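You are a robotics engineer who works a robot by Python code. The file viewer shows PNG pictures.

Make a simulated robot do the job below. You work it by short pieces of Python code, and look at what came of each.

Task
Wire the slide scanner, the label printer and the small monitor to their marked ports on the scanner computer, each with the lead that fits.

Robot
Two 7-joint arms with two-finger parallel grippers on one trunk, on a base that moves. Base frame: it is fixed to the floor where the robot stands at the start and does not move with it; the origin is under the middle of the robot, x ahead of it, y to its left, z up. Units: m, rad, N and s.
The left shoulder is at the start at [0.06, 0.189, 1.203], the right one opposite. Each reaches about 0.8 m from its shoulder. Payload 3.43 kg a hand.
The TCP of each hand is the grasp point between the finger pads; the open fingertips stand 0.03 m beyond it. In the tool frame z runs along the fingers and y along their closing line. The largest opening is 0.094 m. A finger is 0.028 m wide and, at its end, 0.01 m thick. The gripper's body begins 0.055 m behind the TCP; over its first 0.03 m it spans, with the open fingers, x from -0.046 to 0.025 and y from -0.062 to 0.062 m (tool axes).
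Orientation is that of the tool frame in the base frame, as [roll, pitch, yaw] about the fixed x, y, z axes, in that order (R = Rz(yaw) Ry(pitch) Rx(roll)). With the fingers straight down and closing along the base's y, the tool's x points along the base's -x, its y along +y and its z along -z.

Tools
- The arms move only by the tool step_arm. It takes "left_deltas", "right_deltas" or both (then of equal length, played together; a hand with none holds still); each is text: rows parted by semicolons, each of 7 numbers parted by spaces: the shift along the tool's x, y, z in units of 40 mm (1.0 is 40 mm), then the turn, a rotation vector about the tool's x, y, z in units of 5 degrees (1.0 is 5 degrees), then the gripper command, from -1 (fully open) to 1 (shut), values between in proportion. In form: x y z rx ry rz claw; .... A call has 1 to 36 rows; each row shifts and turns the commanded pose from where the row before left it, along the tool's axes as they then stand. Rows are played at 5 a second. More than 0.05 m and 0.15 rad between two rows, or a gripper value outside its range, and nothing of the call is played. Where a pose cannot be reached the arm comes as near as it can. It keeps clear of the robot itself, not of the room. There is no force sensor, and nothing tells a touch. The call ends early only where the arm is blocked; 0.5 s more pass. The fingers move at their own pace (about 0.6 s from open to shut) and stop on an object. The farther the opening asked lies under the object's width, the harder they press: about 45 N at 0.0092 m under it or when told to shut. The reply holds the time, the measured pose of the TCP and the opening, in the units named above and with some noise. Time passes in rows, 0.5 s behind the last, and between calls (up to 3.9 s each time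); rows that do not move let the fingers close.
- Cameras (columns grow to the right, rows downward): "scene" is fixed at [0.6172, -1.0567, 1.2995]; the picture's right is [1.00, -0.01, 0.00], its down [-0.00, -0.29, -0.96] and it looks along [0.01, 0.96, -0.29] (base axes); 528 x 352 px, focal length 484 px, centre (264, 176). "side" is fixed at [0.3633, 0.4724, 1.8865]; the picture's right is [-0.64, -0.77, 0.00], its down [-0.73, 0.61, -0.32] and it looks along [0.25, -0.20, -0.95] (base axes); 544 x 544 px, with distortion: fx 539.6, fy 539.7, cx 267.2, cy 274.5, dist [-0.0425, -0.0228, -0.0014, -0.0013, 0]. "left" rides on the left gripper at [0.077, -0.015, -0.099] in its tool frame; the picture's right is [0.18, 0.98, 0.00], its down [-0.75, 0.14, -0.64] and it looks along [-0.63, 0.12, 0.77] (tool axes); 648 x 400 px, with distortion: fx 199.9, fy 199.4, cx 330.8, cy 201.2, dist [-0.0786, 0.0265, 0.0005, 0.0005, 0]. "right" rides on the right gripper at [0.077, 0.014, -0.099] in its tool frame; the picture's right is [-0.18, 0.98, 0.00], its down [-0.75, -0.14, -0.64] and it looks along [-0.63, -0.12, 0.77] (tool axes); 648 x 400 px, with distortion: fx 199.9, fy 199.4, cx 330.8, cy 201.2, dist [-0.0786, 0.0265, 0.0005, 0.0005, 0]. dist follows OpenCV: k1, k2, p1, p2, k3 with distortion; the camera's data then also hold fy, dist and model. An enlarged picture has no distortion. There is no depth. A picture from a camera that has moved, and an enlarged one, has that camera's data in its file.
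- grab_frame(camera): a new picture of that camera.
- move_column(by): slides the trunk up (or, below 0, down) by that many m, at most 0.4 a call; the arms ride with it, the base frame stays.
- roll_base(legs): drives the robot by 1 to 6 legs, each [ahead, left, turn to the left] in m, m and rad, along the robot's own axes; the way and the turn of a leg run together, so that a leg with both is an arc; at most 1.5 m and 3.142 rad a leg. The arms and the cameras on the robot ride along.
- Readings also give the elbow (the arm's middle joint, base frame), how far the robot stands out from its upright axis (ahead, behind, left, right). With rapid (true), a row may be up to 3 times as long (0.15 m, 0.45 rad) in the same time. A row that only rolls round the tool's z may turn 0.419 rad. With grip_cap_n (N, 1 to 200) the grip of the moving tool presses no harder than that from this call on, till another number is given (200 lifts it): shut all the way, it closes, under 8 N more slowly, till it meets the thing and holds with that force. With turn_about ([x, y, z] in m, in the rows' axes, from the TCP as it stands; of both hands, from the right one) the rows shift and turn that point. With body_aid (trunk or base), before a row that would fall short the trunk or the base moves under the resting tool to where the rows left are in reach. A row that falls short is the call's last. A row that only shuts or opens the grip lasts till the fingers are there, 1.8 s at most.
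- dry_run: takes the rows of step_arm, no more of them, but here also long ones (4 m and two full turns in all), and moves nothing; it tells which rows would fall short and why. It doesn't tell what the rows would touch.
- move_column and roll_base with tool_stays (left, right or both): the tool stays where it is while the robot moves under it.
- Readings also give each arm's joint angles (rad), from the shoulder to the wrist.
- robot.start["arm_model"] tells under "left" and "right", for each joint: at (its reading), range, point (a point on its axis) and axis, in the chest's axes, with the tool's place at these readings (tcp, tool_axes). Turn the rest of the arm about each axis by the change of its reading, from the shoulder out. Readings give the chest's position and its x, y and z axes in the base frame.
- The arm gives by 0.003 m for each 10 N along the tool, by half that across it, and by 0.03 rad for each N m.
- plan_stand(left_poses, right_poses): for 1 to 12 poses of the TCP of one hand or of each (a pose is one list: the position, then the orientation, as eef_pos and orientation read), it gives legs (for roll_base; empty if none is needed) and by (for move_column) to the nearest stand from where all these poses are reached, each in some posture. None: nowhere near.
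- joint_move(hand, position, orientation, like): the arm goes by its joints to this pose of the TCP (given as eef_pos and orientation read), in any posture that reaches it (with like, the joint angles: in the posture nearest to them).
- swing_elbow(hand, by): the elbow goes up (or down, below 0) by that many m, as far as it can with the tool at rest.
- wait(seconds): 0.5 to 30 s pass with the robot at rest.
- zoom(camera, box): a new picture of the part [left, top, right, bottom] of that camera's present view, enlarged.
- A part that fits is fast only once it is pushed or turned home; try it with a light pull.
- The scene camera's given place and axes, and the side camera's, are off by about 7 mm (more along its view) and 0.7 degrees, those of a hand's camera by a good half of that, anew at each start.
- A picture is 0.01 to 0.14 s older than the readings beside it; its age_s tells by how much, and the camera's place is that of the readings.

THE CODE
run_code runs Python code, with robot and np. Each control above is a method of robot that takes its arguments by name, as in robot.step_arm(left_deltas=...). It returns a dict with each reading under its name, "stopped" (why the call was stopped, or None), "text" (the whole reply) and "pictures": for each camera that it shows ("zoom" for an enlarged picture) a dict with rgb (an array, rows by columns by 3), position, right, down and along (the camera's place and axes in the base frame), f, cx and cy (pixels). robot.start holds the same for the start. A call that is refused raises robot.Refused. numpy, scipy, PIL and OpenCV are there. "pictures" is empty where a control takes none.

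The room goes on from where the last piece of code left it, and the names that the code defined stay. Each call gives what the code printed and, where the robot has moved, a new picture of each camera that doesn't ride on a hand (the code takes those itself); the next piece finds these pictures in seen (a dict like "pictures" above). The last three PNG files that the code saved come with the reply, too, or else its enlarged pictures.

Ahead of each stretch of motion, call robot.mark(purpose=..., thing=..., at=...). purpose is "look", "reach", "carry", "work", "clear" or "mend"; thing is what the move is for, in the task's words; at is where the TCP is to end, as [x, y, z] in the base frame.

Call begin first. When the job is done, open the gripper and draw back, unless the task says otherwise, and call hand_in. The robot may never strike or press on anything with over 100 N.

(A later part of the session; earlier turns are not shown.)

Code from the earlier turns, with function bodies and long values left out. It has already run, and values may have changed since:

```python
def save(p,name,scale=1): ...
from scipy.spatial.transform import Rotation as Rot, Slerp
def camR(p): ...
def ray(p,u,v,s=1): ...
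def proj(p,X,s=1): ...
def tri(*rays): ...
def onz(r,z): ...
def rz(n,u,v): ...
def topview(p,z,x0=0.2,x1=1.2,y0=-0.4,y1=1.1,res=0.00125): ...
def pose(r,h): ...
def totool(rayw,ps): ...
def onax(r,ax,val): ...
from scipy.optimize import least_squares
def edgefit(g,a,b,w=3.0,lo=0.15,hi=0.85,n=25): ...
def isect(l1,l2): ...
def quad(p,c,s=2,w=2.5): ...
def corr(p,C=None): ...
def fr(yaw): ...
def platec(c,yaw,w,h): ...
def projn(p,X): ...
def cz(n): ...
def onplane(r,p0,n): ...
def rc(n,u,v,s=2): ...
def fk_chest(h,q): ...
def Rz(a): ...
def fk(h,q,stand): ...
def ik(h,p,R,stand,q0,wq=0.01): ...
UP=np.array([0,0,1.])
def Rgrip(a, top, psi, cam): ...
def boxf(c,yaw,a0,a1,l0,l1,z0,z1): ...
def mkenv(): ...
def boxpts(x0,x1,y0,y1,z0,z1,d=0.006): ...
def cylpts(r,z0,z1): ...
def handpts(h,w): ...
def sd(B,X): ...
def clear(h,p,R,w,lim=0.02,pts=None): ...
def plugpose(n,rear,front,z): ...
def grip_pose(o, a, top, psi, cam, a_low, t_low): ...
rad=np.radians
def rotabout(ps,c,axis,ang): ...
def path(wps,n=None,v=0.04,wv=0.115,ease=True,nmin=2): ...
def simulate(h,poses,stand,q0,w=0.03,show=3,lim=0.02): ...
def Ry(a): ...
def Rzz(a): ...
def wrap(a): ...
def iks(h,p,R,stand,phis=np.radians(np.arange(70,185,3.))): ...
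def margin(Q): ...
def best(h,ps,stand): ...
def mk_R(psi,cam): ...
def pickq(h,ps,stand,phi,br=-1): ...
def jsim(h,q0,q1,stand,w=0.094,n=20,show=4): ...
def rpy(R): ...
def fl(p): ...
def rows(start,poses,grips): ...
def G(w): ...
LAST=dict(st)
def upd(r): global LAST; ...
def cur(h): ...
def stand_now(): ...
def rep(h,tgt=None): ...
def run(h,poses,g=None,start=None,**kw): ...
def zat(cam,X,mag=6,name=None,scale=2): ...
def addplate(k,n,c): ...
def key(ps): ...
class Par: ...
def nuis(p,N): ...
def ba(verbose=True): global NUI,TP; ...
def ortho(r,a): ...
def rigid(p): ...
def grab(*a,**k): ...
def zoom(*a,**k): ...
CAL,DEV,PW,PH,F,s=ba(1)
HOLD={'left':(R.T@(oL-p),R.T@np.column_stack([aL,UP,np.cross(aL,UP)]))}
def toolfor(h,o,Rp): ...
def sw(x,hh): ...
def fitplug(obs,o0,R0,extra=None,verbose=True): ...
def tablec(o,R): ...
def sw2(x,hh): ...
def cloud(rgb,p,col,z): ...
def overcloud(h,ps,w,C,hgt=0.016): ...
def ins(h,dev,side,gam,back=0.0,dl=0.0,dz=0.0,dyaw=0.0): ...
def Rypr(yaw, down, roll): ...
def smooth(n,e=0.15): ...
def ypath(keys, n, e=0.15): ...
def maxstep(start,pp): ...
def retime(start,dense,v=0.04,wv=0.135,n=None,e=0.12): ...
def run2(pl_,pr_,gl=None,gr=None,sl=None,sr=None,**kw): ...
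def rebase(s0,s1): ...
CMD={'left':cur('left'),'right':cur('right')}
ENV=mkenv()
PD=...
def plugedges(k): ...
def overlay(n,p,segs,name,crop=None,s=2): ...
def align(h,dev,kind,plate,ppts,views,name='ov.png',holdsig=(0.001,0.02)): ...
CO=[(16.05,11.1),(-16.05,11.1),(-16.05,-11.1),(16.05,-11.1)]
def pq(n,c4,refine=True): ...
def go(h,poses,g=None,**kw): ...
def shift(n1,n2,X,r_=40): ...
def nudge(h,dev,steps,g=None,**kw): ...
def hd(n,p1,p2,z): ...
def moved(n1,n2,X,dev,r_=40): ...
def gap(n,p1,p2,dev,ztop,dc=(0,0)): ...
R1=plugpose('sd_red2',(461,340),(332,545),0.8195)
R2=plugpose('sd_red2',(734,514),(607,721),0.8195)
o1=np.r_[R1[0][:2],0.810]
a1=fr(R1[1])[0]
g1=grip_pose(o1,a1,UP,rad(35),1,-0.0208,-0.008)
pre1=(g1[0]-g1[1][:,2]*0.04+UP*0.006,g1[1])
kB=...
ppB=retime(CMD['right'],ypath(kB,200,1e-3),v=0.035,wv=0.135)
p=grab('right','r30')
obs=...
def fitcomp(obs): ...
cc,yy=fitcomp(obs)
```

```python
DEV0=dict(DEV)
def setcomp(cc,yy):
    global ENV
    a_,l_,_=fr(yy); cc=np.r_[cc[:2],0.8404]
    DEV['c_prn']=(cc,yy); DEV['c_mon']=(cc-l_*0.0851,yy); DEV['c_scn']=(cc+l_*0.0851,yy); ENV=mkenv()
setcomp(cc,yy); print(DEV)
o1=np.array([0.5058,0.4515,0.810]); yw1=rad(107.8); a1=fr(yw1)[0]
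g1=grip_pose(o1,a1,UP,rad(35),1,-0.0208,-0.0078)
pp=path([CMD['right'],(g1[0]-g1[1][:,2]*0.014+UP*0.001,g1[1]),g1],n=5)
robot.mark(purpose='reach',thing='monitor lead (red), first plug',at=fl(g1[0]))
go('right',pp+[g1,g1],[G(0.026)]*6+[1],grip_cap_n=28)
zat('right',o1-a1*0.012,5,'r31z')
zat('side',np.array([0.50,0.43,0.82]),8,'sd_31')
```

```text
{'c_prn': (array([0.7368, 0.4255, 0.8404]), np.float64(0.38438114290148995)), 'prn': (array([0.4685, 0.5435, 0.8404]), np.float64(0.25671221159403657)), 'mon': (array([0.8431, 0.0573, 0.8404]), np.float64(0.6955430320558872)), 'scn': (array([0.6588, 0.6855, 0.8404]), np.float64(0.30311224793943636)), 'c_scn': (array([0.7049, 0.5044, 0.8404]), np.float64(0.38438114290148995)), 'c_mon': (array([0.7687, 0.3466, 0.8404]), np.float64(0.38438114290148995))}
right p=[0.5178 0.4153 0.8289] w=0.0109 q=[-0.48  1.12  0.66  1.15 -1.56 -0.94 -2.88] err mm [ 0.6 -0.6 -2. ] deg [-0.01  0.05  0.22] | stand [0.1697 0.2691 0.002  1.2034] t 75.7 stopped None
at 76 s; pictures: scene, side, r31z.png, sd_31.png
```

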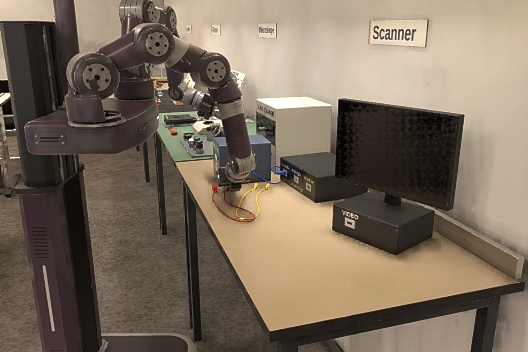

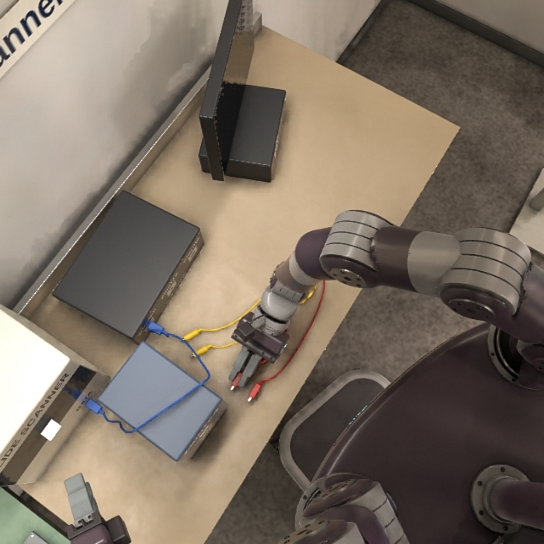

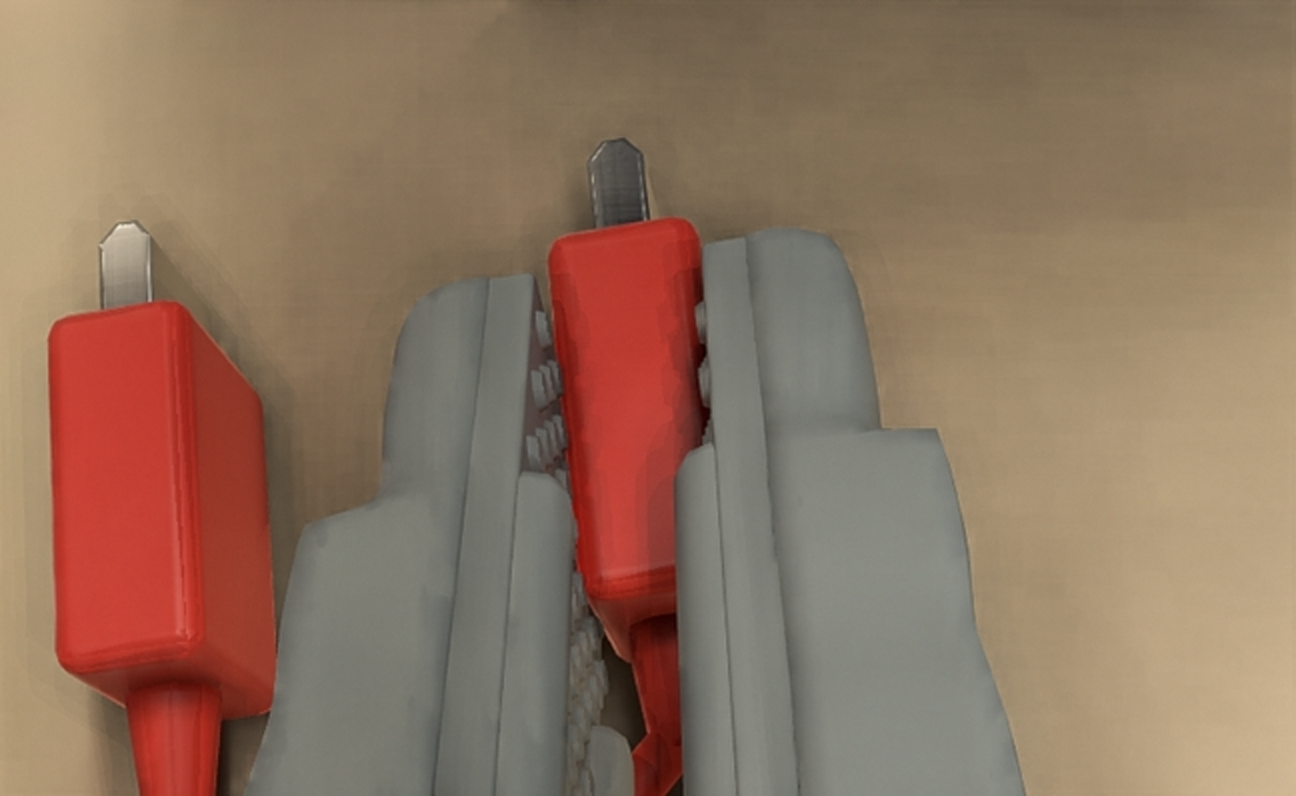

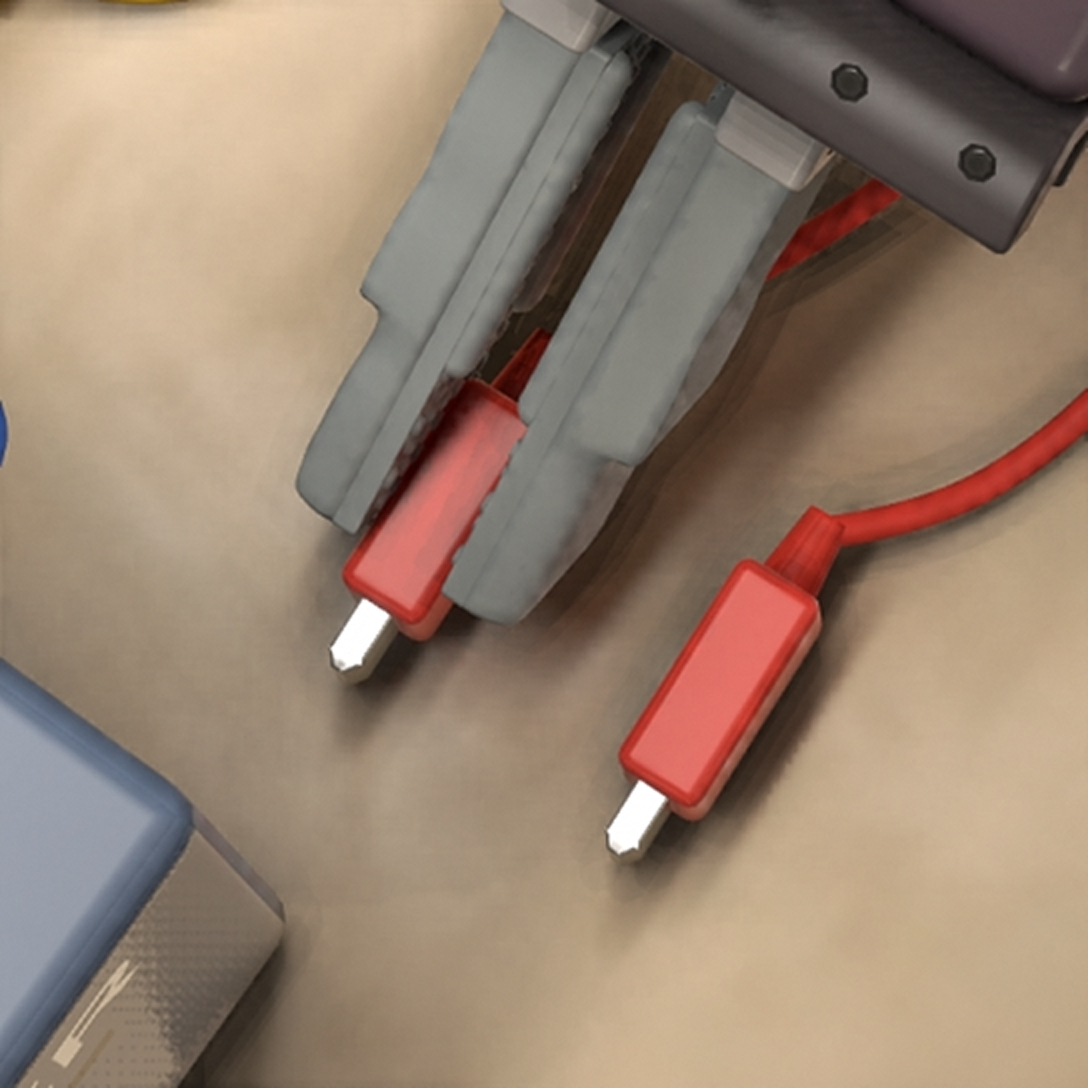

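```python
f_,yw_,L_=plugpose('r31z',(645,590),(624,224),0.8192); print(f_,np.degrees(yw_),L_)
print(plugpose('sd_31',(503,398),(381,600),0.8197))
pc,Rc=cur('right'); a_=fr(np.arctan2(Rc[1,2],Rc[0,2]))[0]
o_=np.r_[f_[:2],0.8094]; HOLD['right']=(Rc.T@(o_-pc),Rc.T@np.column_stack([a_,UP,np.cross(a_,UP)])); print(HOLD['right'])
HOLD['right'][0][1]=0.0
preM=ins('right',DEV['c_mon'],-1,4.5,back=0.021,dz=0.007)
def ypr(R,ref=-270):
    z=R[:,2]; yw=np.degrees(np.arctan2(z[1],z[0])); dn=np.degrees(np.arcsin(-z[2])); Q=Rypr(yw,dn,0).T@R; ro=np.degrees(np.arctan2(Q[1,0],Q[0,0]))
    return yw,dn,ro+360*round((ref-ro)/360)
print(preM[0],ypr(preM[1]))
am=fr(DEV['c_mon'][1])[0]
p0=CMD['right'][0]
kC=[(0,p0,*ypr(CMD['right'][1],-360)),(0.12,p0+np.array([0.008,-0.012,0.03]),107,35,-358),(0.45,np.array([0.61,0.35,0.895]),86,25,-320),
    (0.8,preM[0]-am*0.035+UP*0.018,62,9,-277),(1,preM[0],*ypr(preM[1]))]
ppC=retime(CMD['right'],ypath(kC,200,1e-3),v=0.025,wv=0.13); print(len(ppC),maxstep(CMD['right'],ppC))
simulate('right',ppC,stand_now(),LAST['right_joint angles'],w=0.011,show=2)
print(robot.dry_run(right_deltas=rows(CMD['right'],ppC,[1]*len(ppC)))['text'])
```

```text
[0.5068 0.4508 0.8192] 105.05104520375797 0.029480232998701856
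(array([0.5067, 0.4503, 0.8197]), np.float64(1.9088432809846654), np.float64(0.028726482707063742))
(array([0.0053, 0.0005, 0.0416]), array([[ 0.5735,  0.8192,  0.0011],
       [-0.0006, -0.0009,  1.    ],
       [ 0.8192, -0.5735, -0.    ]]))
[0.7223 0.3069 0.8507] (np.float64(57.02444595337718), np.float64(4.499997196859722), np.float64(-269.93591630740195))
21 (np.float64(0.02239433203691981), 0.12540577059736893)
0 [0.518 0.414 0.837] [-0.47  1.1   0.67  1.17 -1.56 -0.94 -2.88] err 0.000 0.000 jump 0.02
2 [0.53  0.399 0.867] [-0.42  1.    0.67  1.26 -1.58 -0.95 -2.81] err 0.000 0.000 jump 0.06
4 [0.555 0.383 0.882] [-0.35  0.98  0.65  1.3  -1.54 -0.98 -2.64] err 0.000 0.000 jump 0.08
6 [0.577 0.37  0.89 ] [-0.3   0.99  0.63  1.31 -1.48 -1.02 -2.48] err 0.000 0.000 jump 0.08
8 [0.599 0.357 0.894] [-0.25  1.01  0.62  1.32 -1.4  -1.06 -2.32] err 0.000 0.000 jump 0.08
10 [0.62  0.343 0.894] [-0.2   1.05  0.6   1.32 -1.33 -1.11 -2.17] err 0.000 0.000 jump 0.08
12 [0.638 0.327 0.89 ] [-0.16  1.1   0.59  1.3  -1.25 -1.17 -2.01] err 0.000 0.000 jump 0.08
14 [0.656 0.312 0.884] [-0.12  1.17  0.57  1.27 -1.16 -1.24 -1.86] err 0.000 0.000 jump 0.08
16 [0.676 0.298 0.875] [-0.09  1.26  0.55  1.22 -1.07 -1.31 -1.68] err 0.000 0.000 jump 0.09
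18 [0.707 0.297 0.86 ] [-0.11  1.42  0.48  1.08 -0.94 -1.36 -1.48] err 0.000 0.000 jump 0.11
20 [0.722 0.307 0.851] [-0.14  1.51  0.43  0.99 -0.88 -1.35 -1.41] err 0.000 0.000 jump 0.03
closest {'fing-table': (7.9, 0), 'body-table': (9.1, 20), 'wj-table': (14.8, 20), 'arm-table': (16.7, 20)}
every row is in reach
at 76 s; pictures: scene, side
```

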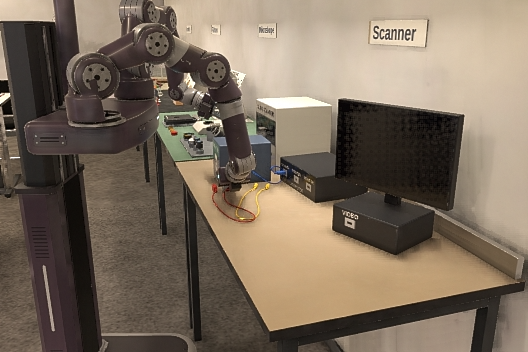

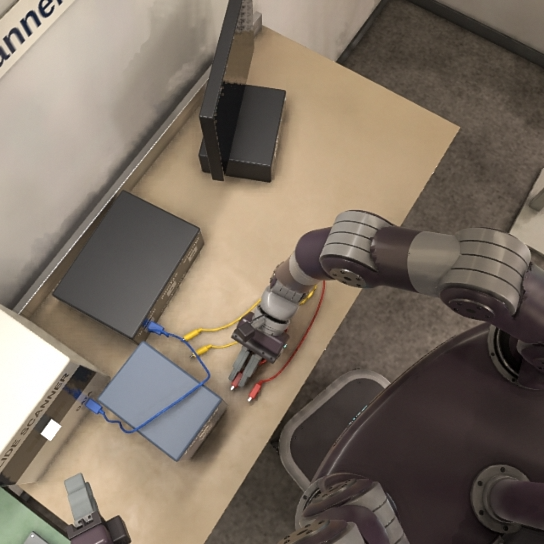

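```python
preM=ins('right',DEV['c_mon'],-1,4.5,back=0.022,dz=0.009)
kC[-1]=(1,preM[0],*ypr(preM[1])); kC[-2]=(0.8,preM[0]-am*0.035+UP*0.018,62,9,-277)
ppC=retime(CMD['right'],ypath(kC,200,1e-3),v=0.025,wv=0.13)
robot.mark(purpose='carry',thing='monitor lead (red) to the computer MONITOR port',at=fl(ins('right',DEV['c_mon'],-1,4.5)[0]))
go('right',ppC,1)
c,y_=DEV['c_mon']; a,l,u=fr(y_)
zat('side',np.array([0.62,0.28,0.82]),2.5,'sd_32w')
zat('right',c-a*0.012,5,'r32')
zat('side',c-a*0.02,9,'sd_32')
```

```text
right p=[0.7216 0.3063 0.8509] w=0.0109 q=[-0.14  1.49  0.46  0.98 -0.88 -1.36 -1.41] err mm [ 0.3 -0.2 -1.8] deg [ 0.06 -0.25 -0.02] | stand [0.1697 0.2691 0.002  1.2034] t 80.4 stopped None
at 80 s; pictures: scene, side, sd_32w.png, r32.png, sd_32.png
```

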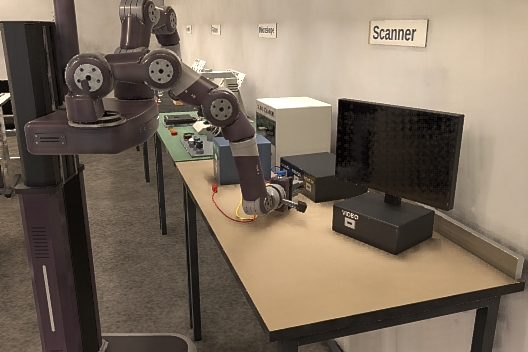

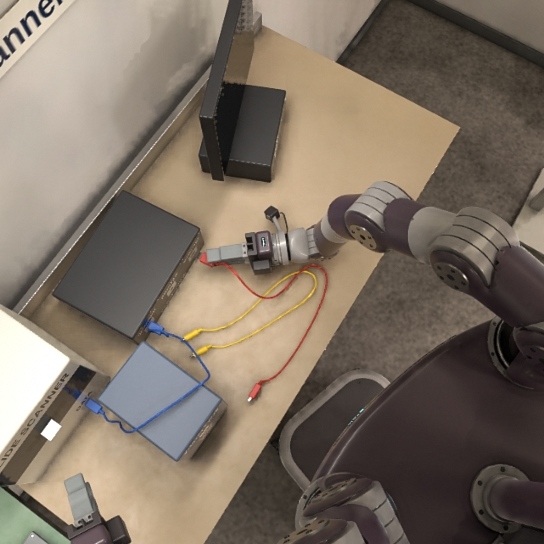

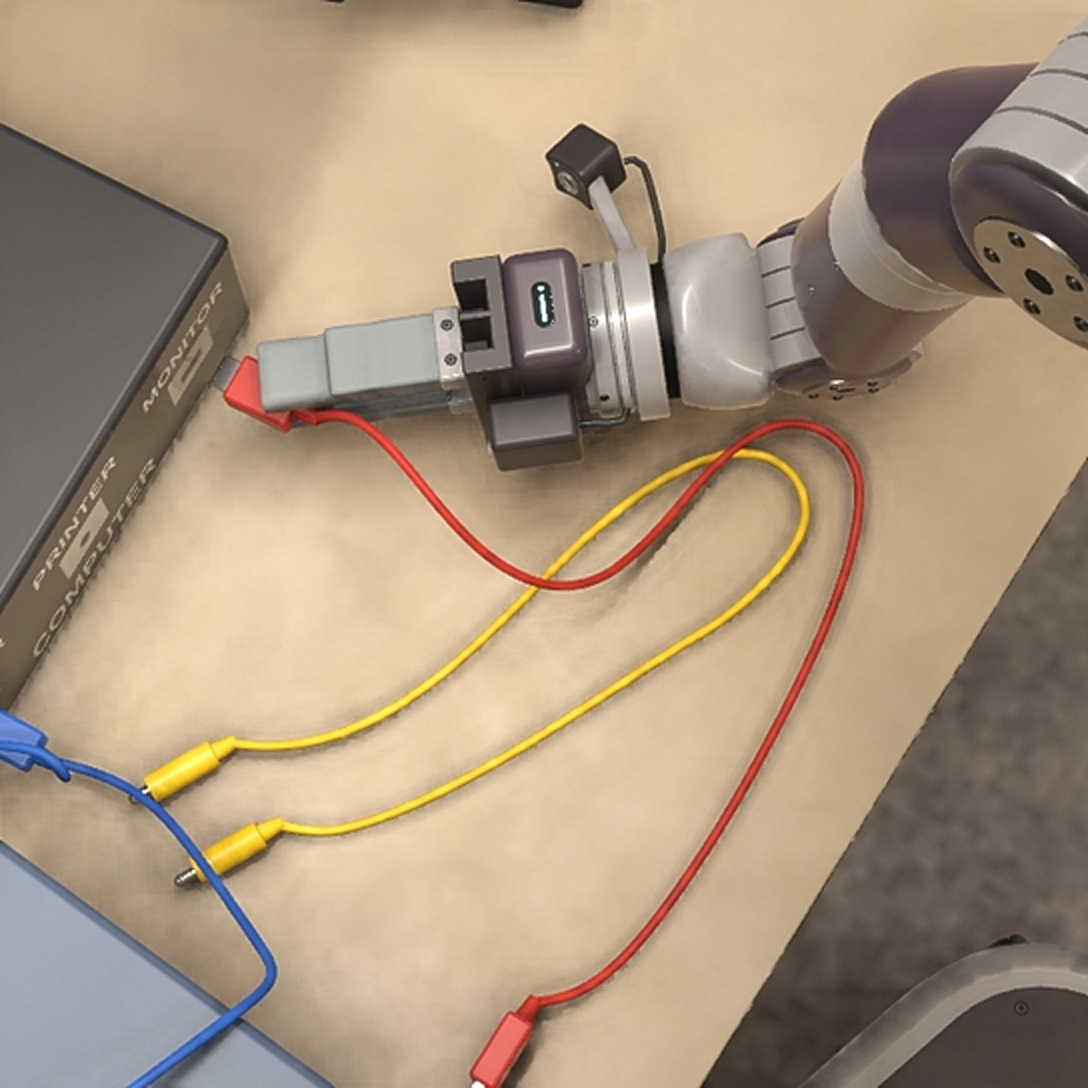

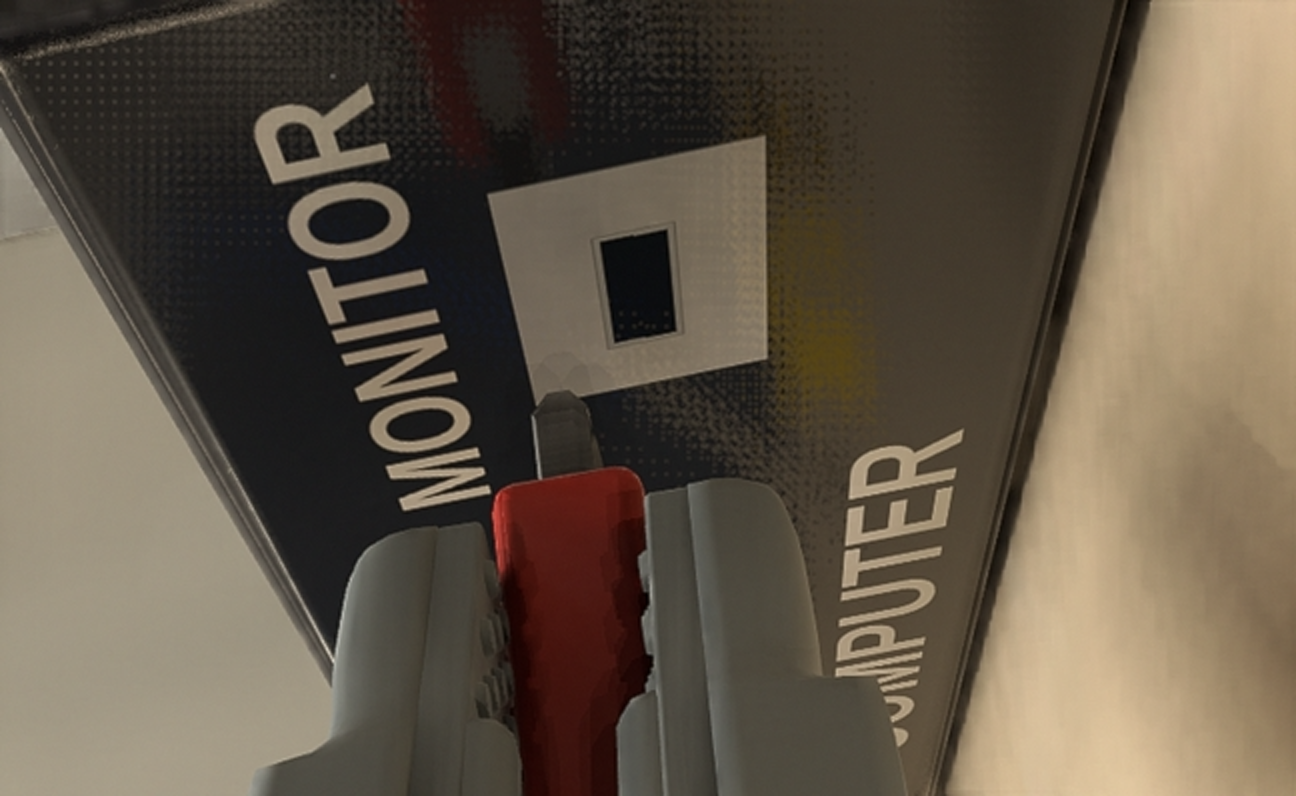

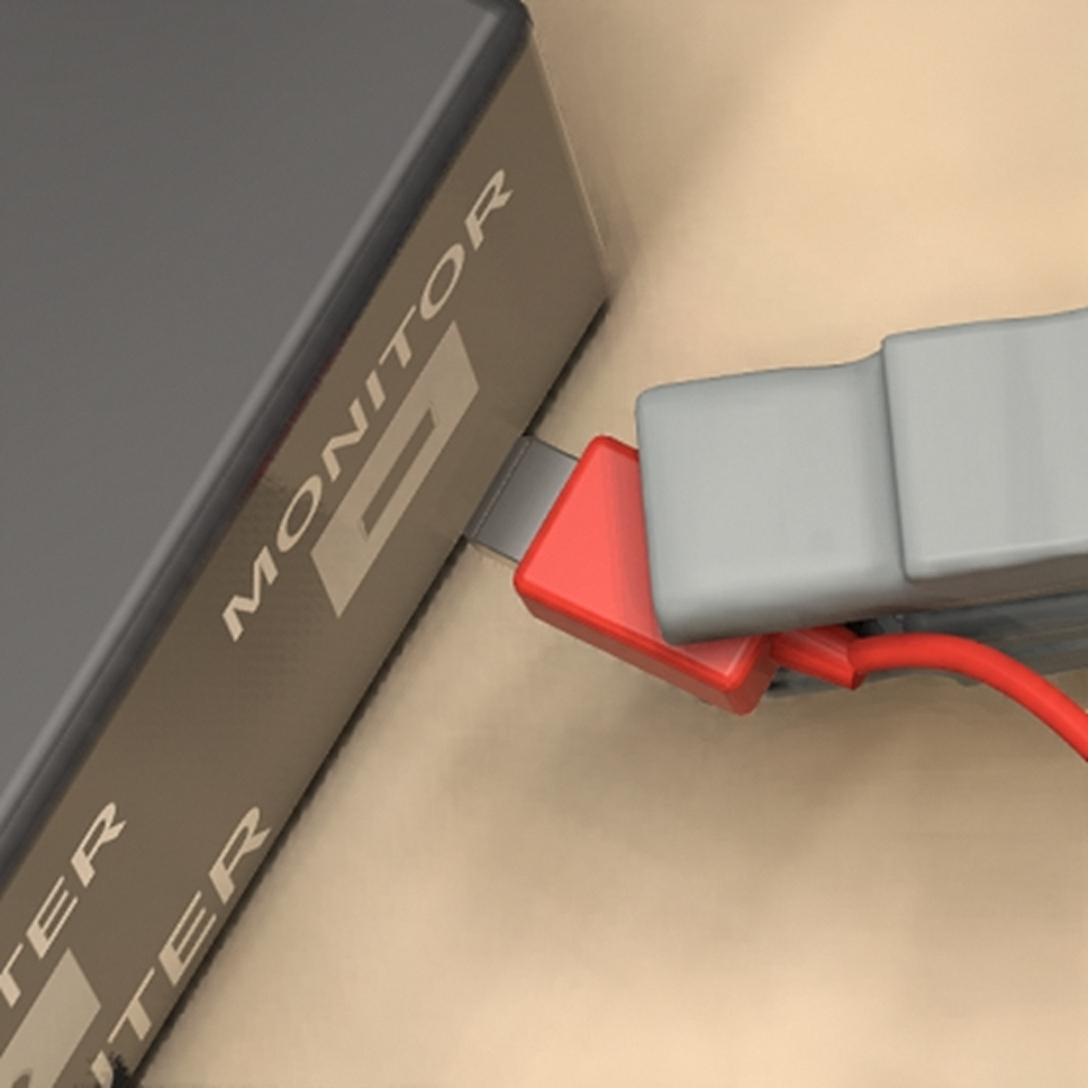

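```python
plate=pq('sd_32',[(310,553),(456,320),(481,386),(338,620)])+pq('r32',[(535,403),(488,193),(766,134),(768,359)])
ppts=[('sd_32',(0,10,-5.5),(598,431)),('sd_32',(0,-10,-5.5),(511,577)),('sd_32',(-30,-10,-5.5),(733,690)),('sd_32',(7.7,7,-2.25),(532,434)),('sd_32',(7.7,-7,-2.25),(472,536)),
      ('r32',(0,10,-5.5),(490,487)),('r32',(0,10,5.5),(638,463)),('r32',(7.7,7,-2.25),(532,416)),('r32',(7.7,7,2.25),(589,409))]
T_,P_,H_=align('right',DEV['c_mon'],'r',plate,ppts,['r32','sd_32'])
```

```text
refined [ 0.5  0.2 -1.9 -0.9 -1.8  2.5  0.5 -1.4]
refined [ 1.1  3.2 -1.1  1.  -0.4  1.2 -0.5 -0. ]
res [-0.2 -0.2 -0.  -0.3 -0.  -0.3 -0.2 -0.1 -0.1  0.2 -0.   0.8  0.3  0.1  0.2 -0.3  0.2 -0.6 -0.5  1.1  2.6  1.   0.4 -0.3 -0.5  0.8  2.1  0.3 -2.1  0.8  0.1
 -1.9 -0.8 -3.1]
tool shift mm [-0.3 -0.8  1.6] hold shift [ 0.1  0.1 -0.5] [-0.1  0.1  0.3] pix off [-0.6 -0.9]
front (a,l,u) mm [-22.74  -1.32   8.83] tip [-13.76  -1.36   8.24] yaw -0.2 pitch -3.7 roll 2.4
at 80 s; pictures: ov.png
```

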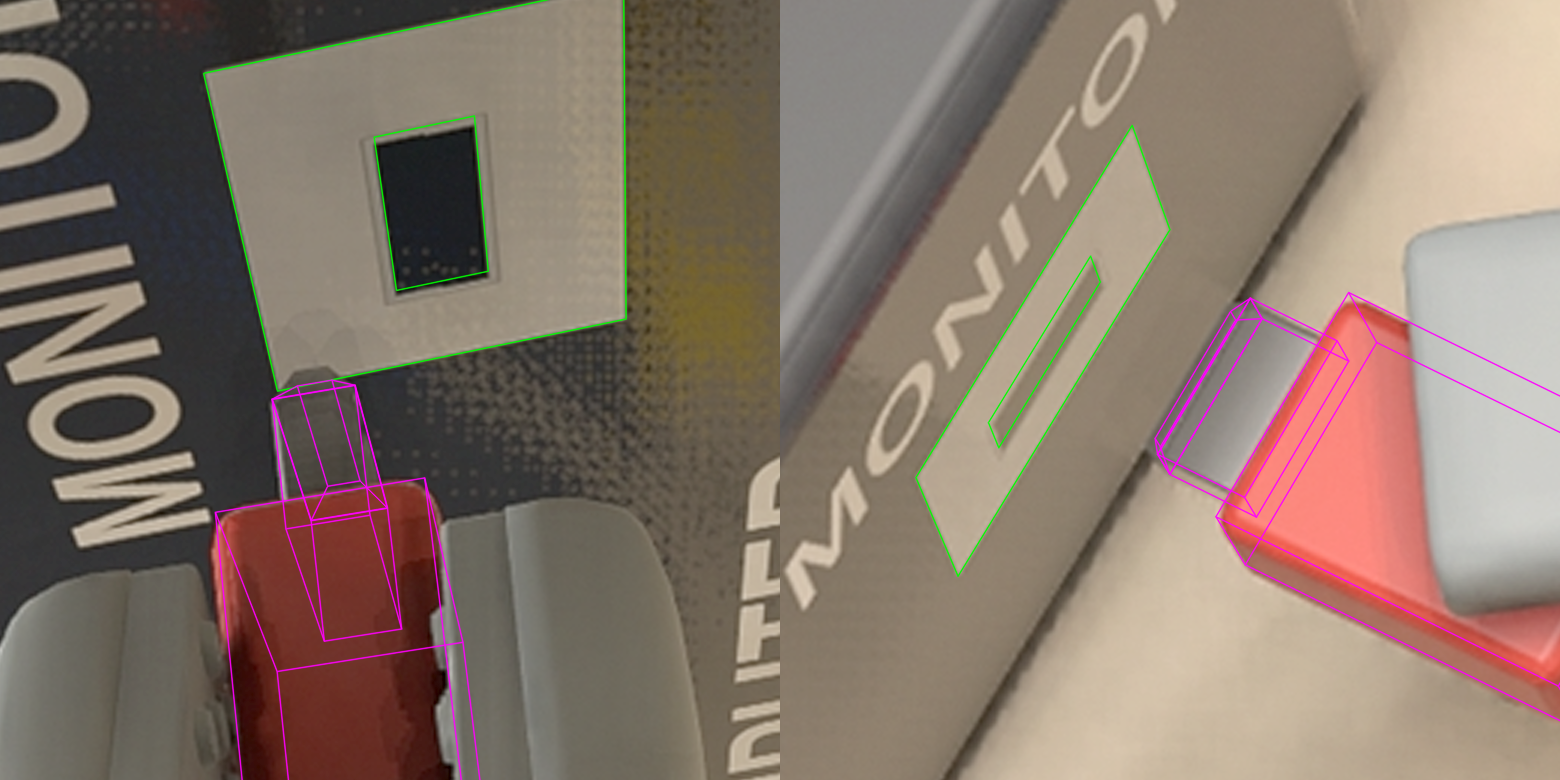

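```python
PD['r']['L']=9.5; PD['r']['ch']=1.5
HOLD['right']=H_
def plugR(dev,side,pitch,roll,dyaw=0):
    a_,l_,u_=fr(dev[1]+rad(dyaw)); top=l_*side; R=np.column_stack([a_,top,np.cross(a_,top)])
    return Rot.from_rotvec(l_*rad(pitch)).as_matrix()@Rot.from_rotvec(a_*rad(roll)*side).as_matrix()@R
def insp(h,dev,side,pitch,roll,al,dyaw=0):
    a_,l_,u_=fr(dev[1]); return toolfor(h,dev[0]+(a_*al[0]+l_*al[1]+u_*al[2])/1000,plugR(dev,side,pitch,roll,dyaw))
for pi_,ro_ in ((3.7,2.6),(4.5,1.5),(4.5,1.0),(5,1.0),(4,1.5),(4.2,1.8),(5,0.5)):
    ps=insp('right',DEV['c_mon'],-1,pi_,ro_,(0,0,0.3)); print(pi_,ro_,np.round(ypr(ps[1]),1),clear('right',*ps,0.011,0.012),round(7*np.sin(rad(pi_))+14*np.sin(rad(ro_)),2))
print('cmd vs fit',(CMD['right'][0]-T_[0])*1000,np.degrees(Rot.from_matrix(CMD['right'][1]@T_[1].T).as_rotvec()))
```

```text
3.7 2.6 [  57.2    4.5 -270.2] {'fing-computer': 3.1, 'body-table': 2.3, 'wj-table': 8.0} 1.09
4.5 1.5 [  57.2    4.5 -268.9] {'fing-computer': 2.9, 'body-table': 2.1, 'wj-table': 8.2} 0.92
4.5 1.0 [  57.2    4.2 -268.5] {'fing-computer': 2.9, 'body-table': 1.5, 'wj-table': 7.0} 0.79
5 1.0 [  57.2    4.6 -268.2] {'fing-computer': 2.8, 'body-table': 2.1, 'wj-table': 8.8} 0.85
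4 1.5 [  57.2    4.1 -269.2] {'fing-computer': 3.0, 'body-table': 1.5, 'wj-table': 6.4} 0.85
4.2 1.8 [  57.2    4.4 -269.3] {'fing-computer': 3.0, 'body-table': 2.1, 'wj-table': 7.8} 0.95
5 0.5 [  57.2    4.3 -267.8] {'fing-computer': 2.8, 'body-table': 1.5, 'wj-table': 7.6} 0.73
cmd vs fit [0.0089 0.96   0.2077] [-0.0574  0.1505  0.0696]
at 80 s; pictures: none, as the robot has not moved
```

```python
OFF=CMD['right'][0]-T_[0]
def cmdp(al,pitch=4.5,roll=1.3,dev='c_mon',h='right',side=-1,dyaw=0):
    p,R=insp(h,DEV[dev],side,pitch,roll,al,dyaw); return p+OFF,R
pp=path([CMD['right'],cmdp((-15.5,0,2.2)),cmdp((-11.5,0,0.7))],n=4)
robot.mark(purpose='carry',thing='monitor lead (red) to the computer MONITOR port',at=fl(cmdp((0,0,0))[0]))
go('right',pp,1)
zat('right',c-a*0.006,6,'r33')
zat('side',c-a*0.014,10,'sd_33')
```

```text
right p=[0.7313 0.3104 0.8443] w=0.0109 q=[-0.15  1.56  0.41  0.92 -0.88 -1.33 -1.35] err mm [-0.1 -1.4 -0.4] deg [ 0.3  -0.08  0.07] | stand [0.1697 0.2691 0.002  1.2034] t 81.5 stopped None
at 81 s; pictures: scene, side, r33.png, sd_33.png
```

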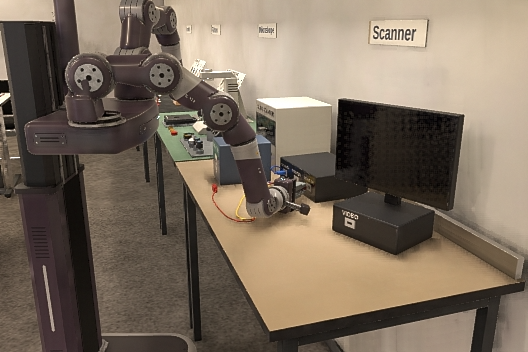

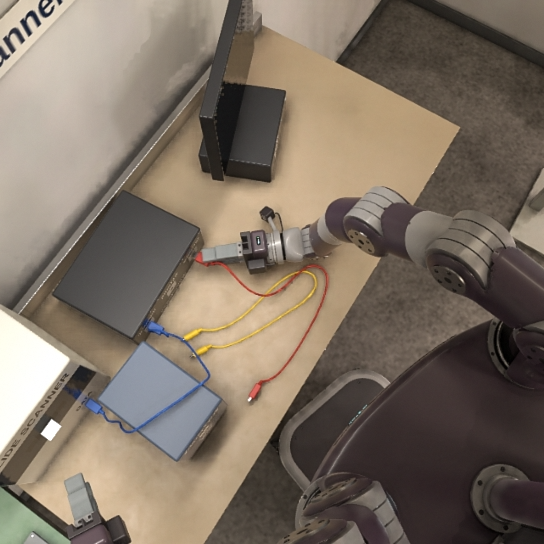

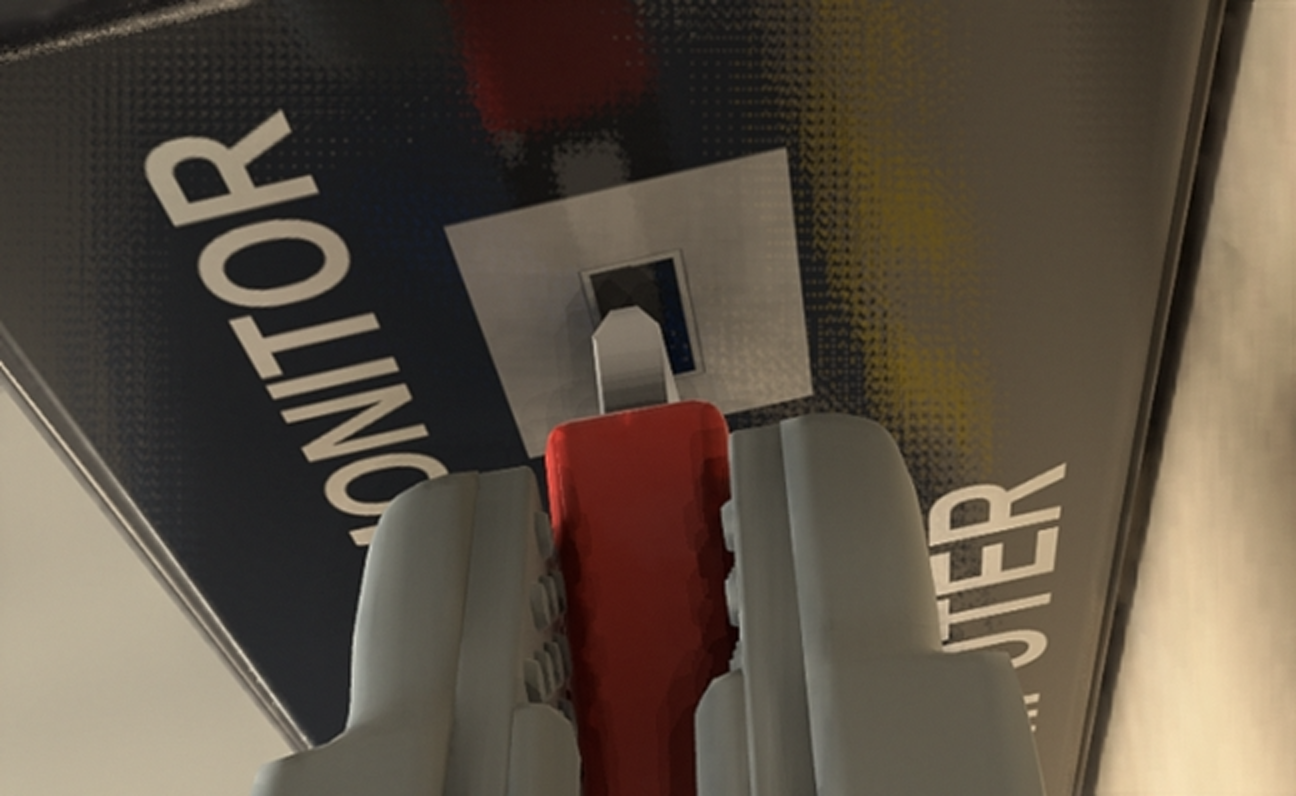

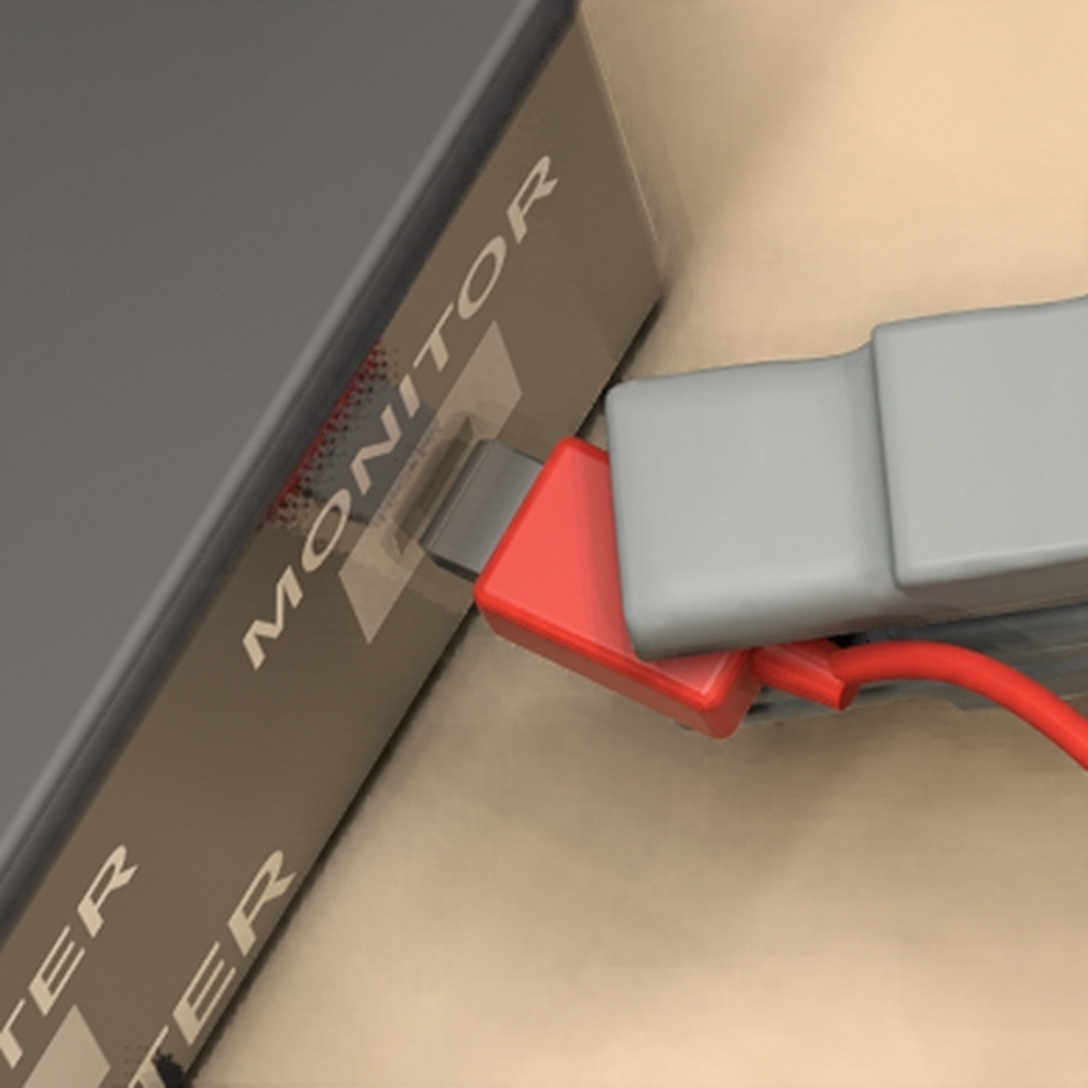

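```python
plate=pq('sd_33',[(338,570),(496,320),(523,392),(369,643)])+pq('r33',[(528,458),(444,227),(786,149),(813,395)],False)
ppts=[('sd_33',(0,10,-5.5),(565,432)),('sd_33',(0,-10,-5.5),(470,594)),('sd_33',(-30,-10,-5.5),(713,713)),('sd_33',(8,7,-2.25),(491,440)),('sd_33',(8,-7,-2.25),(427,549)),
      ('r33',(0,10,-5.5),(546,423)),('r33',(0,10,5.5),(722,396)),('r33',(8,7,-2.25),(592,337)),('r33',(8,7,2.25),(659,324)),('r33',(9.5,5.5,0),(625,308))]
T_,P_,H_=align('right',DEV['c_mon'],'r',plate,ppts,['r33','sd_33'],holdsig=(0.0005,0.01))
print('cmd vs fit',np.array([a,l,u])@(CMD['right'][0]-T_[0])*1000)
```

```text
refined [ 0.4  3.1 -0.8 -1.3 -0.3  3.5 -0.1  2.1]
res [ 0.2  0.9  0.1  0.2 -0.  -0.5  0.2  0.5  0.2 -0.1 -0.7  0.3  0.3 -0.6 -0.3 -0.2 -0.2  0.3 -0.6 -0.3  1.4 -0.   0.2 -1.7 -1.3 -0.2  0.7  1.2 -3.3  0.9  0.2
 -3.  -0.  -2.2  0.9  4.4]
tool shift mm [-0.5  0.4  0.8] hold shift [-0.1 -0.   0.1] [ 0.  -0.2 -0. ] pix off [-0.1  0.4]
front (a,l,u) mm [-12.1    0.37   1.62] tip [-2.62  0.4   0.93] yaw 0.2 pitch -4.2 roll 1.1
cmd vs fit [ 0.9577  0.685  -0.4649]
at 81 s; pictures: ov.png
```

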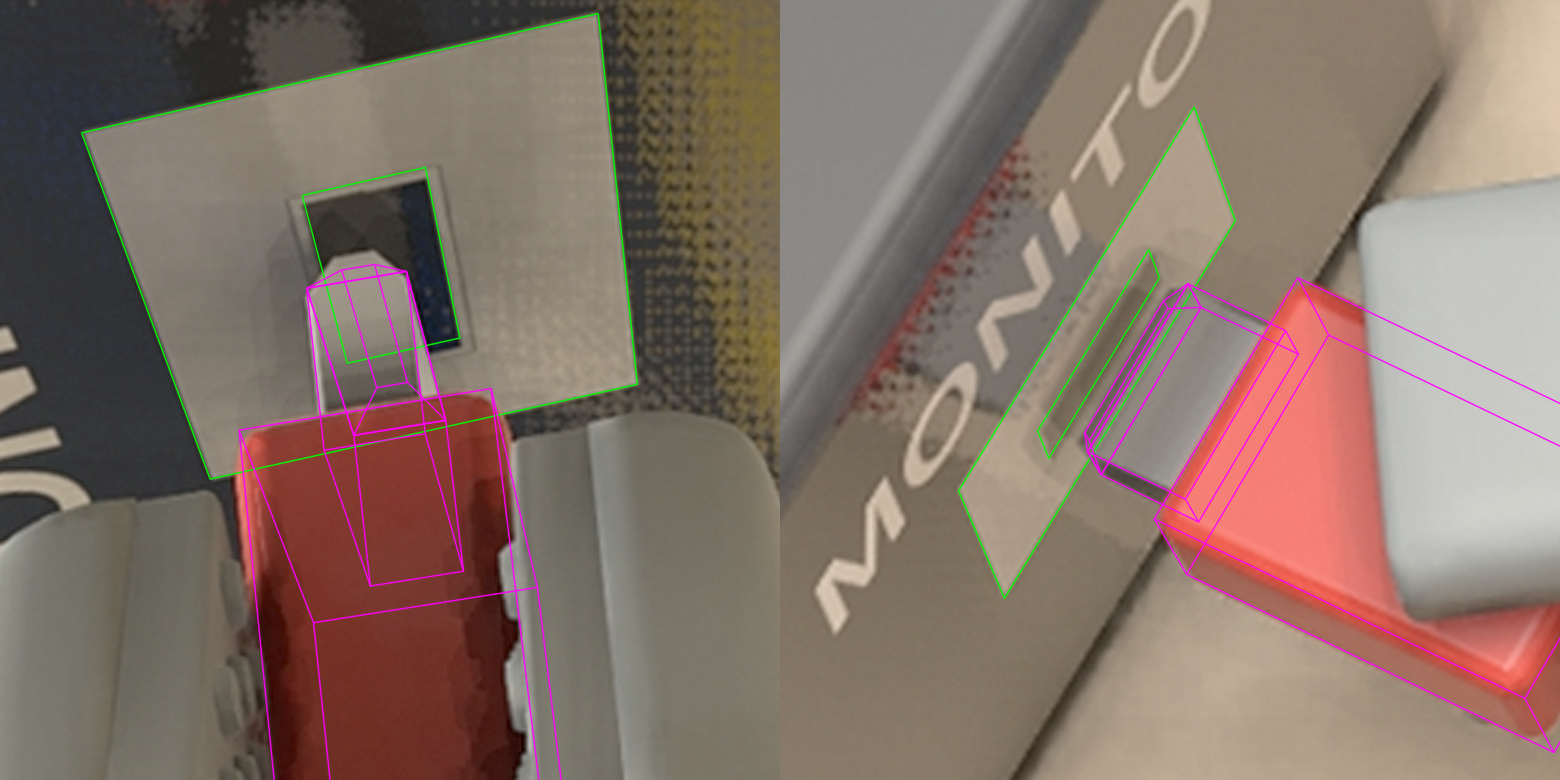

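```python
HOLD['right']=H_; base_cmd=CMD['right']; base_al=np.array([-12.1,0.37,1.62])
def to(al,h='right',dev='c_mon'):
    a_,l_,u_=fr(DEV[dev][1]); d=np.array(al)-base_al; return base_cmd[0]+(a_*d[0]+l_*d[1]+u_*d[2])/1000,base_cmd[1]
robot.mark(purpose='work',thing='monitor lead (red): press home in the computer MONITOR port',at=fl(to((0,0,0.4))[0]))
go('right',[to(v) for v in [(-10.3,0,0.6),(-7,0,0.5),(-3,0,0.4),(0.5,0.1,0.4),(3,0.6,0.4)]],1,grip_cap_n=24)
zat('side',c-a*0.014,10,'sd_34')
zat('right',c-a*0.003,6,'r34')
print('plug',moved('sd_33','sd_34',c-a*0.016+l*0.007+u*0.007,DEV['c_mon'],35),'computer',moved('sd_33','sd_34',c-l*0.024+u*0.022,DEV['c_mon'],40))
```

```text
right p=[0.7413 0.3148 0.8443] w=0.0109 q=[-0.16  1.59  0.37  0.87 -0.88 -1.29 -1.31] err mm [-4.  -2.9  0.9] deg [-0.18  0.23  0.03] | stand [0.1696 0.2691 0.002  1.2031] t 82.9 stopped None
plug (array([ 11.43, -49.95]), 0.73) computer (array([ 0.15, -0.01]), 0.98)
at 83 s; pictures: scene, side, sd_34.png, r34.png
```

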